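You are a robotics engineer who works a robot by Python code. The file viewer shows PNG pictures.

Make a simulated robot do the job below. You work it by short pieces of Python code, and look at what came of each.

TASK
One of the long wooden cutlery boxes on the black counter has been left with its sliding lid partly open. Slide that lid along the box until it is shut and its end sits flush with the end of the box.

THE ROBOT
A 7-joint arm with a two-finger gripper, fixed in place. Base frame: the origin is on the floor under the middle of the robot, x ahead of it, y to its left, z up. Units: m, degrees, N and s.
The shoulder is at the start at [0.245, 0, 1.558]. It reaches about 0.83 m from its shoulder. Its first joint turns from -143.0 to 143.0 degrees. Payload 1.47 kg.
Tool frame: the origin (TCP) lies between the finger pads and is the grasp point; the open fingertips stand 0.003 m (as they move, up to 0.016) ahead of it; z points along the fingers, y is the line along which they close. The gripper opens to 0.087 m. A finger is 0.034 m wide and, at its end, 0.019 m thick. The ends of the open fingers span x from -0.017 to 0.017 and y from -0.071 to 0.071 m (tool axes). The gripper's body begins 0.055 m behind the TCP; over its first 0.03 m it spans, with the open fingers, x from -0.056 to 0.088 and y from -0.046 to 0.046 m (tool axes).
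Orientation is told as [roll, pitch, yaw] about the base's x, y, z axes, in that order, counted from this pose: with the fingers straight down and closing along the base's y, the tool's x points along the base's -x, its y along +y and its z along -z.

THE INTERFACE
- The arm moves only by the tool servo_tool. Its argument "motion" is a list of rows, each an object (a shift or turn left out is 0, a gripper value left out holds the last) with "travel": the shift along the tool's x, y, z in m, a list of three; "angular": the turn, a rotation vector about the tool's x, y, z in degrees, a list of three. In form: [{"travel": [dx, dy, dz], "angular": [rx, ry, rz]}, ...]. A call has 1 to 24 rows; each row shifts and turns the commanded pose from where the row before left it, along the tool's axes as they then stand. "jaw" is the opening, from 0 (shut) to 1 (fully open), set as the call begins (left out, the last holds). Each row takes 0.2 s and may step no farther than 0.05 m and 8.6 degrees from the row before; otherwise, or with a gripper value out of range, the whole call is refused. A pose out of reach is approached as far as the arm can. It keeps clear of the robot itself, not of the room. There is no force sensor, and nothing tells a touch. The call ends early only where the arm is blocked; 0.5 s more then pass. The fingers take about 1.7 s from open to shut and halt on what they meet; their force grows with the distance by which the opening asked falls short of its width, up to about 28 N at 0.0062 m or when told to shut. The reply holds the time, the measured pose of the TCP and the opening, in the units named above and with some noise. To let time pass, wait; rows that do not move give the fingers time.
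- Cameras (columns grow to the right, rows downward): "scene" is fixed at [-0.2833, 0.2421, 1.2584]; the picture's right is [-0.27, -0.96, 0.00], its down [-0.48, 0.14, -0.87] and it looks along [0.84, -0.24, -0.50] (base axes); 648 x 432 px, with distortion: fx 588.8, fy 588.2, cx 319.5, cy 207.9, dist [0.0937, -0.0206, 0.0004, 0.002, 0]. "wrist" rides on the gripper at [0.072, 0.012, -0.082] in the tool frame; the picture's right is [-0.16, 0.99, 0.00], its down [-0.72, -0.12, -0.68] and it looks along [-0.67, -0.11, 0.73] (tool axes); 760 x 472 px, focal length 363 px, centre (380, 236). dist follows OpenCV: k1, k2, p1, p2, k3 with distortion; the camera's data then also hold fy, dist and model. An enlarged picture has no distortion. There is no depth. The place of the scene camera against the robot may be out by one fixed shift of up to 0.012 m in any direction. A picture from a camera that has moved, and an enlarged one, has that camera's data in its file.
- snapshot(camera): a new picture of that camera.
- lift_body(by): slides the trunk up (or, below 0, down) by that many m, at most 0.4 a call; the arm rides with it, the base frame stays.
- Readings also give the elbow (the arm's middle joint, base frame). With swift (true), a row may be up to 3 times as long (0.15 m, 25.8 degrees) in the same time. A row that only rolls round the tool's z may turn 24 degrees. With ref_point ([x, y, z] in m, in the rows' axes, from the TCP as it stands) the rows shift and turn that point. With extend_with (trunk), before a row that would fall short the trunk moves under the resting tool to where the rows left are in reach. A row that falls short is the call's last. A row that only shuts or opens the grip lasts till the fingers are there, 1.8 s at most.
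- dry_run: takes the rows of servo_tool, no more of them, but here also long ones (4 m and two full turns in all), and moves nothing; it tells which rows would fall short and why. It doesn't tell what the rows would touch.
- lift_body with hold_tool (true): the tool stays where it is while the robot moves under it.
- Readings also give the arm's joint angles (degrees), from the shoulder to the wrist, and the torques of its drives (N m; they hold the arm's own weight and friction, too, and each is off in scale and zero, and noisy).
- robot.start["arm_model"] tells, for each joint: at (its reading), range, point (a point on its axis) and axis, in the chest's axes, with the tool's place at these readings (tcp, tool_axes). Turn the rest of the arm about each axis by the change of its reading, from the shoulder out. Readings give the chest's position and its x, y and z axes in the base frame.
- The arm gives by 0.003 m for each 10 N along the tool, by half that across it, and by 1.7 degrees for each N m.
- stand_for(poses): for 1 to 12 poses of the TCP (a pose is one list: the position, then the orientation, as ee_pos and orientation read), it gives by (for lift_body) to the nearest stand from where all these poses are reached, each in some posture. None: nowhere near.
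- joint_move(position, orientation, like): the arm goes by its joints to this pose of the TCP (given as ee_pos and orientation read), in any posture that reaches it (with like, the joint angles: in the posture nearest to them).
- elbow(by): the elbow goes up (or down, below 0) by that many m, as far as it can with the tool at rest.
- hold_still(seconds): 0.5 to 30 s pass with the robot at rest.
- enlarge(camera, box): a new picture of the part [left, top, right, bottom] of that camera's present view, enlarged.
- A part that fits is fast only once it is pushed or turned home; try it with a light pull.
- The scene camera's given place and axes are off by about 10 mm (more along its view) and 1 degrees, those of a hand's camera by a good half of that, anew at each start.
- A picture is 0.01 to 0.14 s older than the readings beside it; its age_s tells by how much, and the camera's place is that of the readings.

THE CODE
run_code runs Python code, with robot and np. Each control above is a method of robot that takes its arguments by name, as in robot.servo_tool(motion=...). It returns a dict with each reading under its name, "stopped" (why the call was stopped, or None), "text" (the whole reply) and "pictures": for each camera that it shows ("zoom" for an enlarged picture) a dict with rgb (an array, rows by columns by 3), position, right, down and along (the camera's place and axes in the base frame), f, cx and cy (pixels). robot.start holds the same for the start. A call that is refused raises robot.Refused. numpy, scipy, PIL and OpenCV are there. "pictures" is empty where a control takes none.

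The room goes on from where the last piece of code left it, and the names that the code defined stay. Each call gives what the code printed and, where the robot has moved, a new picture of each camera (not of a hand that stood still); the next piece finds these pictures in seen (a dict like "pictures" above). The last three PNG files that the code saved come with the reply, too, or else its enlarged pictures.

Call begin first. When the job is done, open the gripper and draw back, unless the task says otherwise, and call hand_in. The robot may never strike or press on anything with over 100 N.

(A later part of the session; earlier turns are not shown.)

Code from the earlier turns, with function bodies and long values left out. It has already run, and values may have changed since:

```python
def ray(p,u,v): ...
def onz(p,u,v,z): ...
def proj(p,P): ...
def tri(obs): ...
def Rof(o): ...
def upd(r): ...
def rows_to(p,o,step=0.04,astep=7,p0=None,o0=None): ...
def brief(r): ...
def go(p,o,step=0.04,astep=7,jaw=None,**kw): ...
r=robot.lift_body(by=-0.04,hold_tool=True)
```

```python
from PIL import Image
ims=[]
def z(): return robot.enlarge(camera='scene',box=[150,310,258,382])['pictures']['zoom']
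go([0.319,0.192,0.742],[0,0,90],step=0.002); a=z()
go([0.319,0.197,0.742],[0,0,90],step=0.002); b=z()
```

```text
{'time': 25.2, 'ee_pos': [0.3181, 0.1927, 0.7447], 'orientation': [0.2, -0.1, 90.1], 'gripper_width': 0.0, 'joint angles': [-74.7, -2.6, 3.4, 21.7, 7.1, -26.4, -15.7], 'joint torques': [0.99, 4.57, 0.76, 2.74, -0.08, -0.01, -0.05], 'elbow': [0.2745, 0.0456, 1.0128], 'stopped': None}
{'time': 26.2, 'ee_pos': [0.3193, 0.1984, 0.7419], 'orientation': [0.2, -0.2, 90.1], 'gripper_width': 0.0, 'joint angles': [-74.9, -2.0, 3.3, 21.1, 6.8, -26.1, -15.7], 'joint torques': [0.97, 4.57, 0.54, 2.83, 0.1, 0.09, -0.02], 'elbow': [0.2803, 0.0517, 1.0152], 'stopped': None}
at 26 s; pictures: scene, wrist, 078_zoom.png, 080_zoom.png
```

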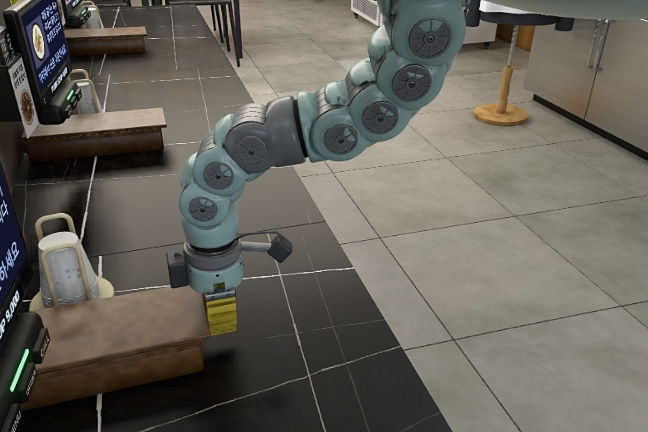

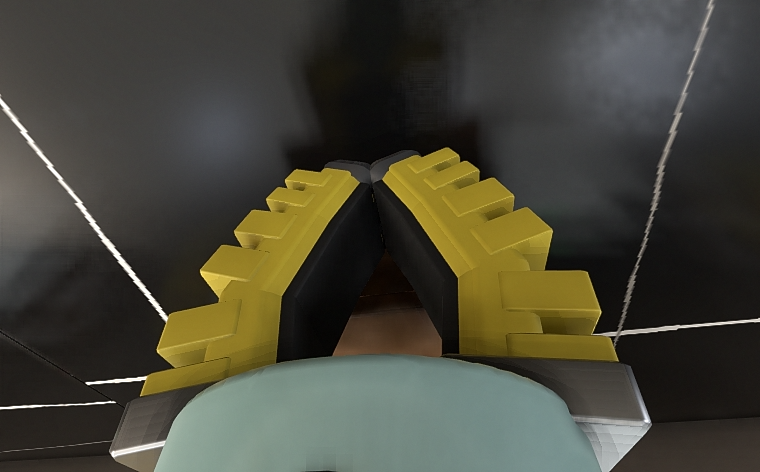

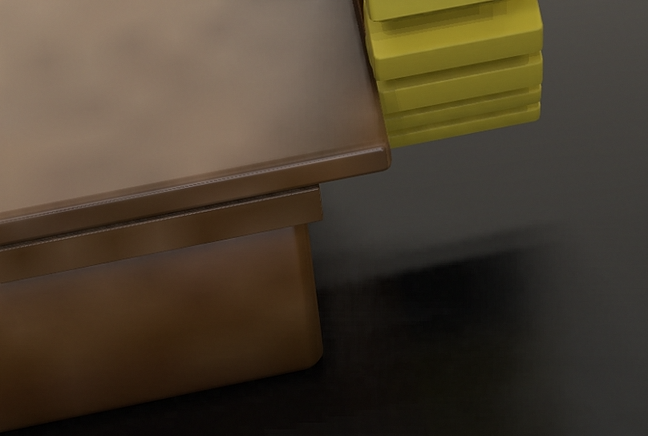

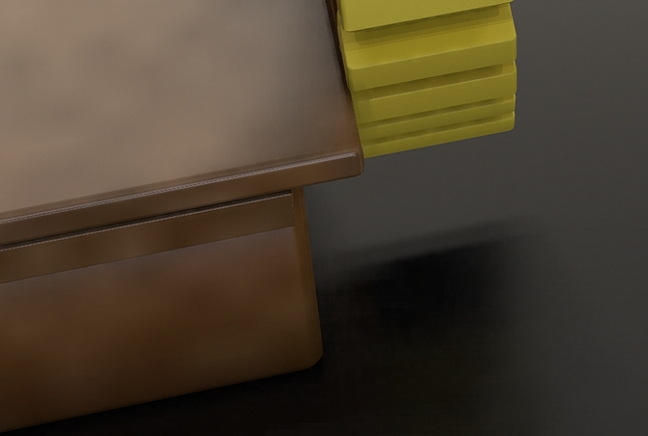

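```python
go([0.319,0.2015,0.742],[0,0,90],step=0.001); c=z()
Zb2=robot.enlarge(camera='scene',box=[10,100,118,172])['pictures']['zoom']
Zb2e=robot.enlarge(camera='scene',box=[100,100,208,172])['pictures']['zoom']
```

```text
{'time': 27.3, 'ee_pos': [0.3203, 0.1994, 0.7401], 'orientation': [-0.2, 0.2, 90.0], 'gripper_width': 0.0, 'joint angles': [-75.4, -1.9, 3.1, 20.9, 6.0, -26.0, -15.2], 'joint torques': [0.63, 7.42, 0.34, 5.52, 0.04, 1.29, -0.03], 'elbow': [0.2775, 0.0533, 1.0148], 'stopped': None}
at 27 s; pictures: scene, wrist, 083_zoom.png, 084_zoom.png, 085_zoom.png
```

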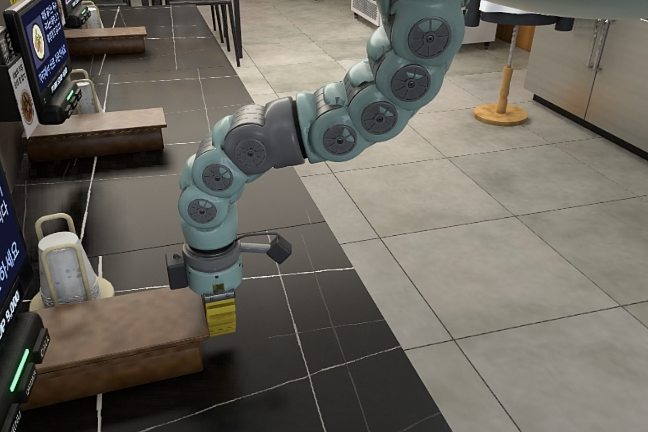

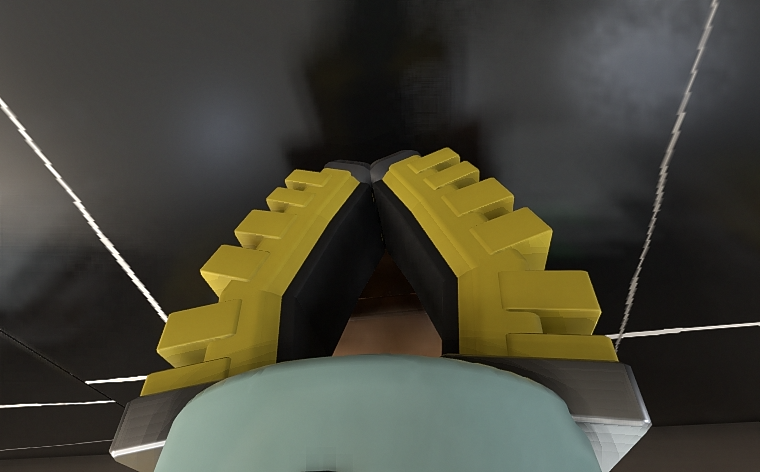

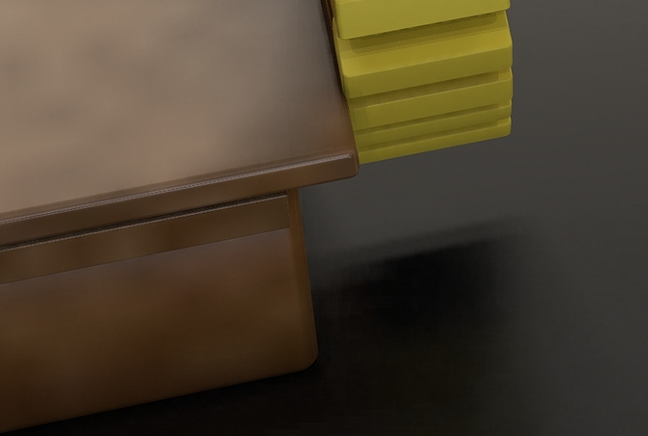

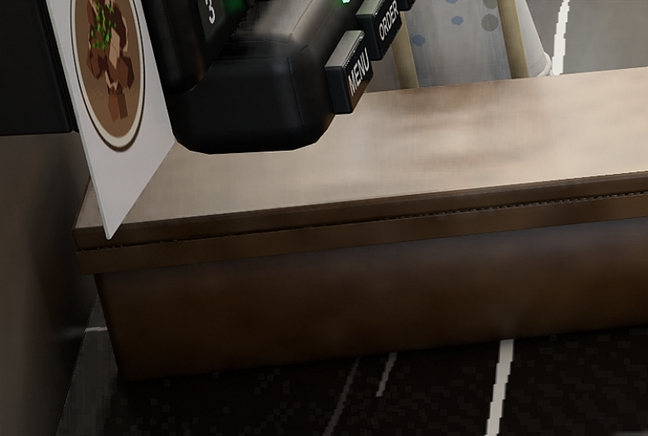

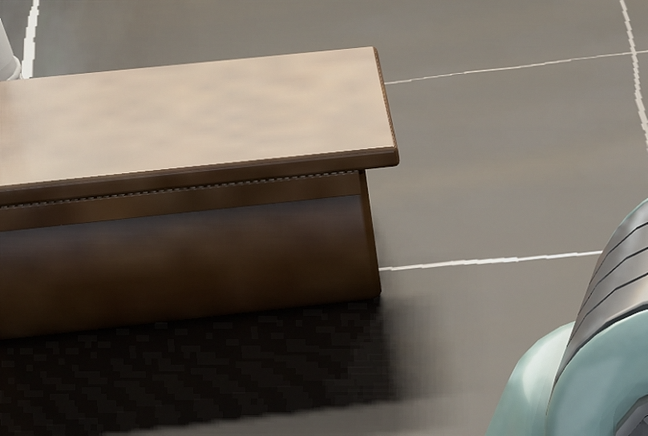

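```python
go([0.319,0.16,0.742],[0,0,90],step=0.008)
go([0.319,0.12,0.82],[0,0,90],step=0.02)
r=robot.servo_tool(motion=[{'travel':[0,0,0]}],jaw=1.0);upd(r);brief(r)
d=z()
print(robot.dry_run(motion=rows_to([0.22,0.19,0.82],[0,0,0]))['text'])
```

```text
{'time': 28.6, 'ee_pos': [0.3166, 0.1603, 0.7424], 'orientation': [-0.3, 0.2, 90.0], 'gripper_width': 0.0, 'joint angles': [-74.6, -5.0, 4.9, 23.4, 9.4, -26.3, -14.7], 'joint torques': [1.39, 3.65, 1.07, 2.8, 0.04, 0.0, -0.08], 'elbow': [0.2784, 0.0157, 1.0124], 'stopped': None}
{'time': 30.1, 'ee_pos': [0.319, 0.1211, 0.8226], 'orientation': [0.1, 0.0, 90.0], 'gripper_width': 0.0, 'joint angles': [-59.4, -9.9, 9.6, 33.0, 17.1, -33.5, -17.6], 'joint torques': [0.73, 2.06, 0.48, 2.89, -0.08, -0.16, -0.06], 'elbow': [0.2694, -0.0351, 1.0436], 'stopped': None}
{'time': 31.4, 'ee_pos': [0.3194, 0.121, 0.8225], 'orientation': [0.2, 0.0, 89.9], 'gripper_width': 0.0869, 'joint angles': [-59.2, -9.9, 9.6, 33.0, 17.2, -33.5, -17.8], 'joint torques': [1.22, 1.95, 0.67, 2.54, -0.03, -0.07, -0.05], 'elbow': [0.2699, -0.0336, 1.0421], 'stopped': None}
every row is in reach
at 31 s; pictures: scene, wrist, 090_zoom.png
```

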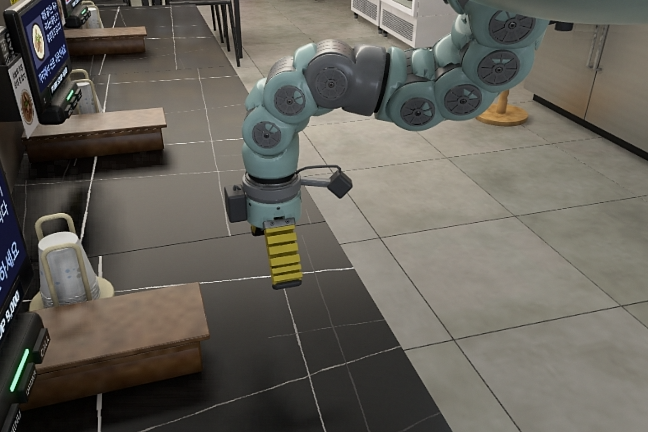

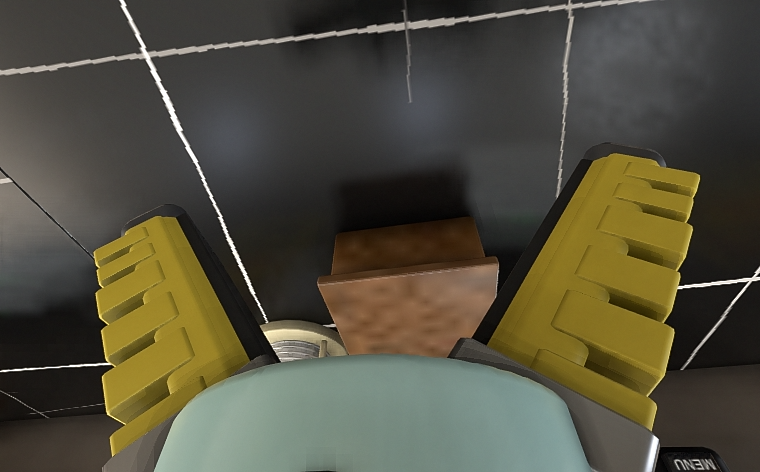

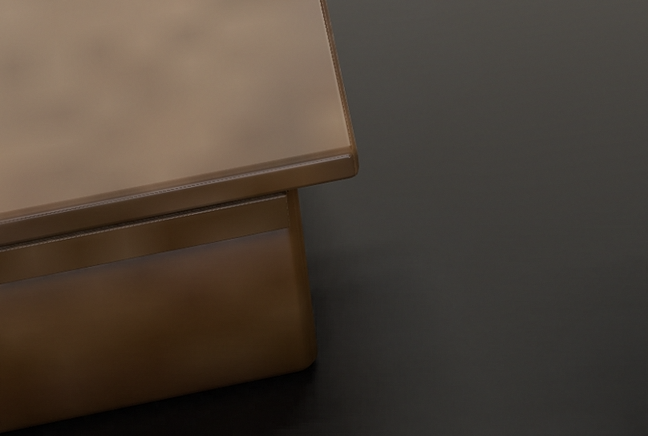

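```python
def onx(p,u,v,x):
    o,dd=ray(p,u,v);return o+dd*(x-o[0])/dd[0]
B=onz(d,316,364,0.70);print('this box end',B,'plate',onx(d,358,165,B[0]),'rail',onx(d,289,215,B[0]))
B=onz(Zb2e,381,296,0.70);print('neighbour end',B,'plate',onx(Zb2e,399,157,B[0]),'rail',onx(Zb2e,360,183,B[0]))
t=robot.dry_run(motion=rows_to([0.38,0.0,0.87],[0,0,90]))['text'];print(t)
if t.startswith('every'): go([0.38,0.0,0.87],[0,0,90],step=0.03)
r=robot.hold_still(seconds=1.5)
e=robot.enlarge(camera='scene',box=[0,200,330,420])
```

```text
this box end [0.2951 0.2335 0.7   ] plate [0.2951 0.2198 0.7525] rail [0.2951 0.2349 0.7426]
neighbour end [1.0216 0.2443 0.7   ] plate [1.0216 0.2307 0.7552] rail [1.0216 0.2461 0.7465]
would fall short: row 2, 3, 4 (row 2: the arm would meet the robot's body; short by 0.036 m and 0.0 degrees; the last pose is in reach with the trunk moved by 0.05 m; with extend_with the robot looks for a place from which the rows are in reach)
at 33 s; pictures: scene, wrist, 095_zoom.png
```

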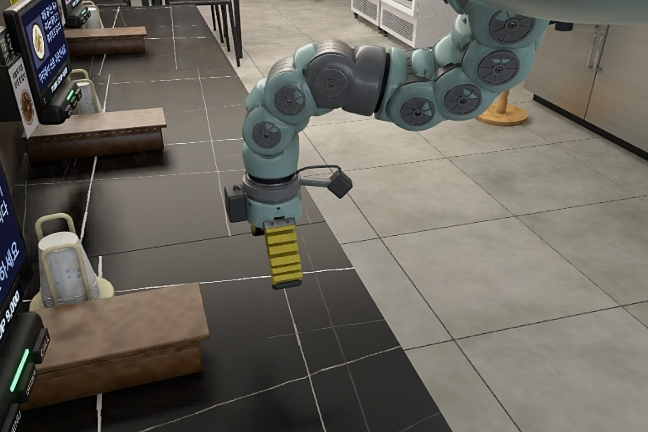

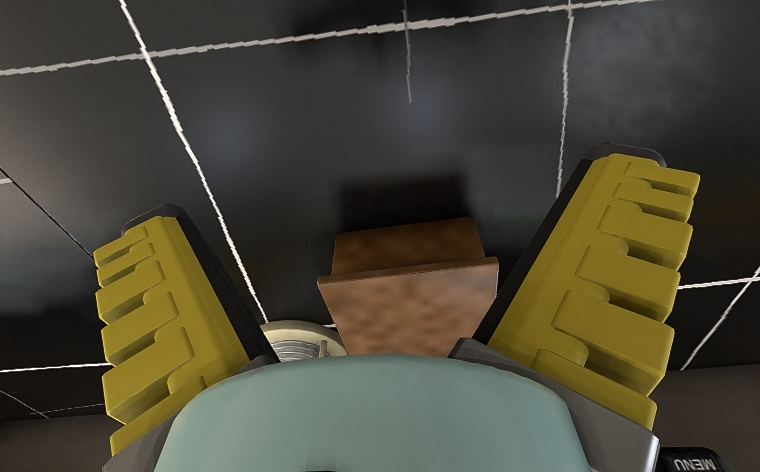

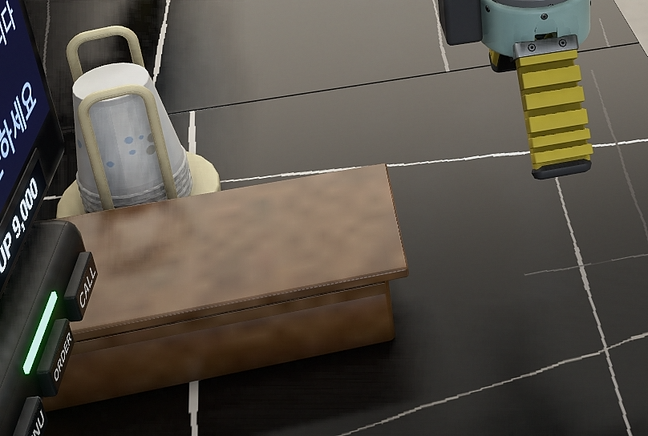

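```python
r=robot.lift_body(by=0.12);upd(r);brief(r)
e=z()
```

```text
{'time': 35.0, 'ee_pos': [0.32, 0.1215, 0.9407], 'orientation': [0.2, 0.0, 89.9], 'gripper_width': 0.0869, 'joint angles': [-59.5, -9.8, 9.9, 32.9, 17.7, -33.4, -17.1], 'joint torques': [1.65, 1.63, 1.13, 2.44, 0.01, -0.08, -0.04], 'elbow': [0.2711, -0.0355, 1.1659], 'stopped': None}
at 35 s; pictures: scene, wrist, 098_zoom.png
```

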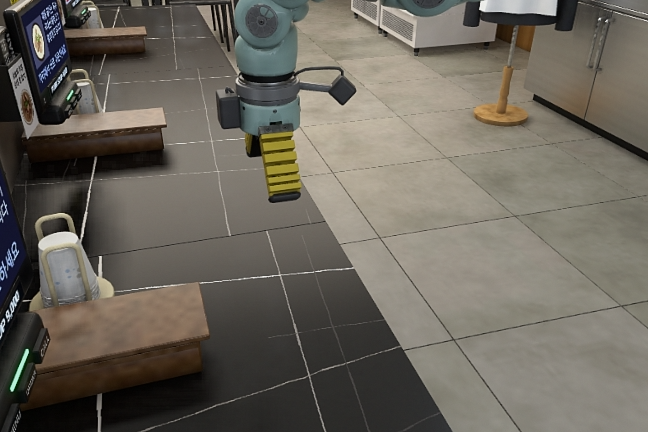

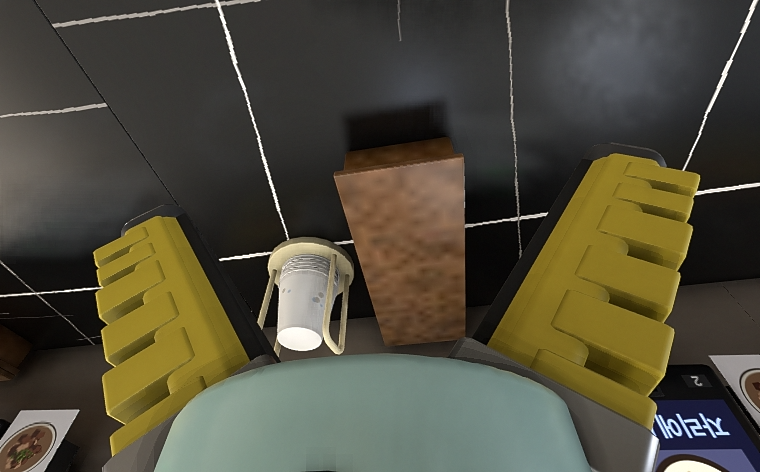

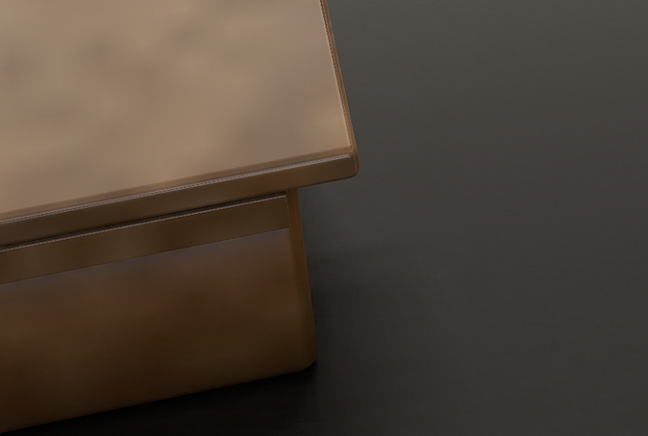

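Request:
hand_in()

```text
Handed in.
```

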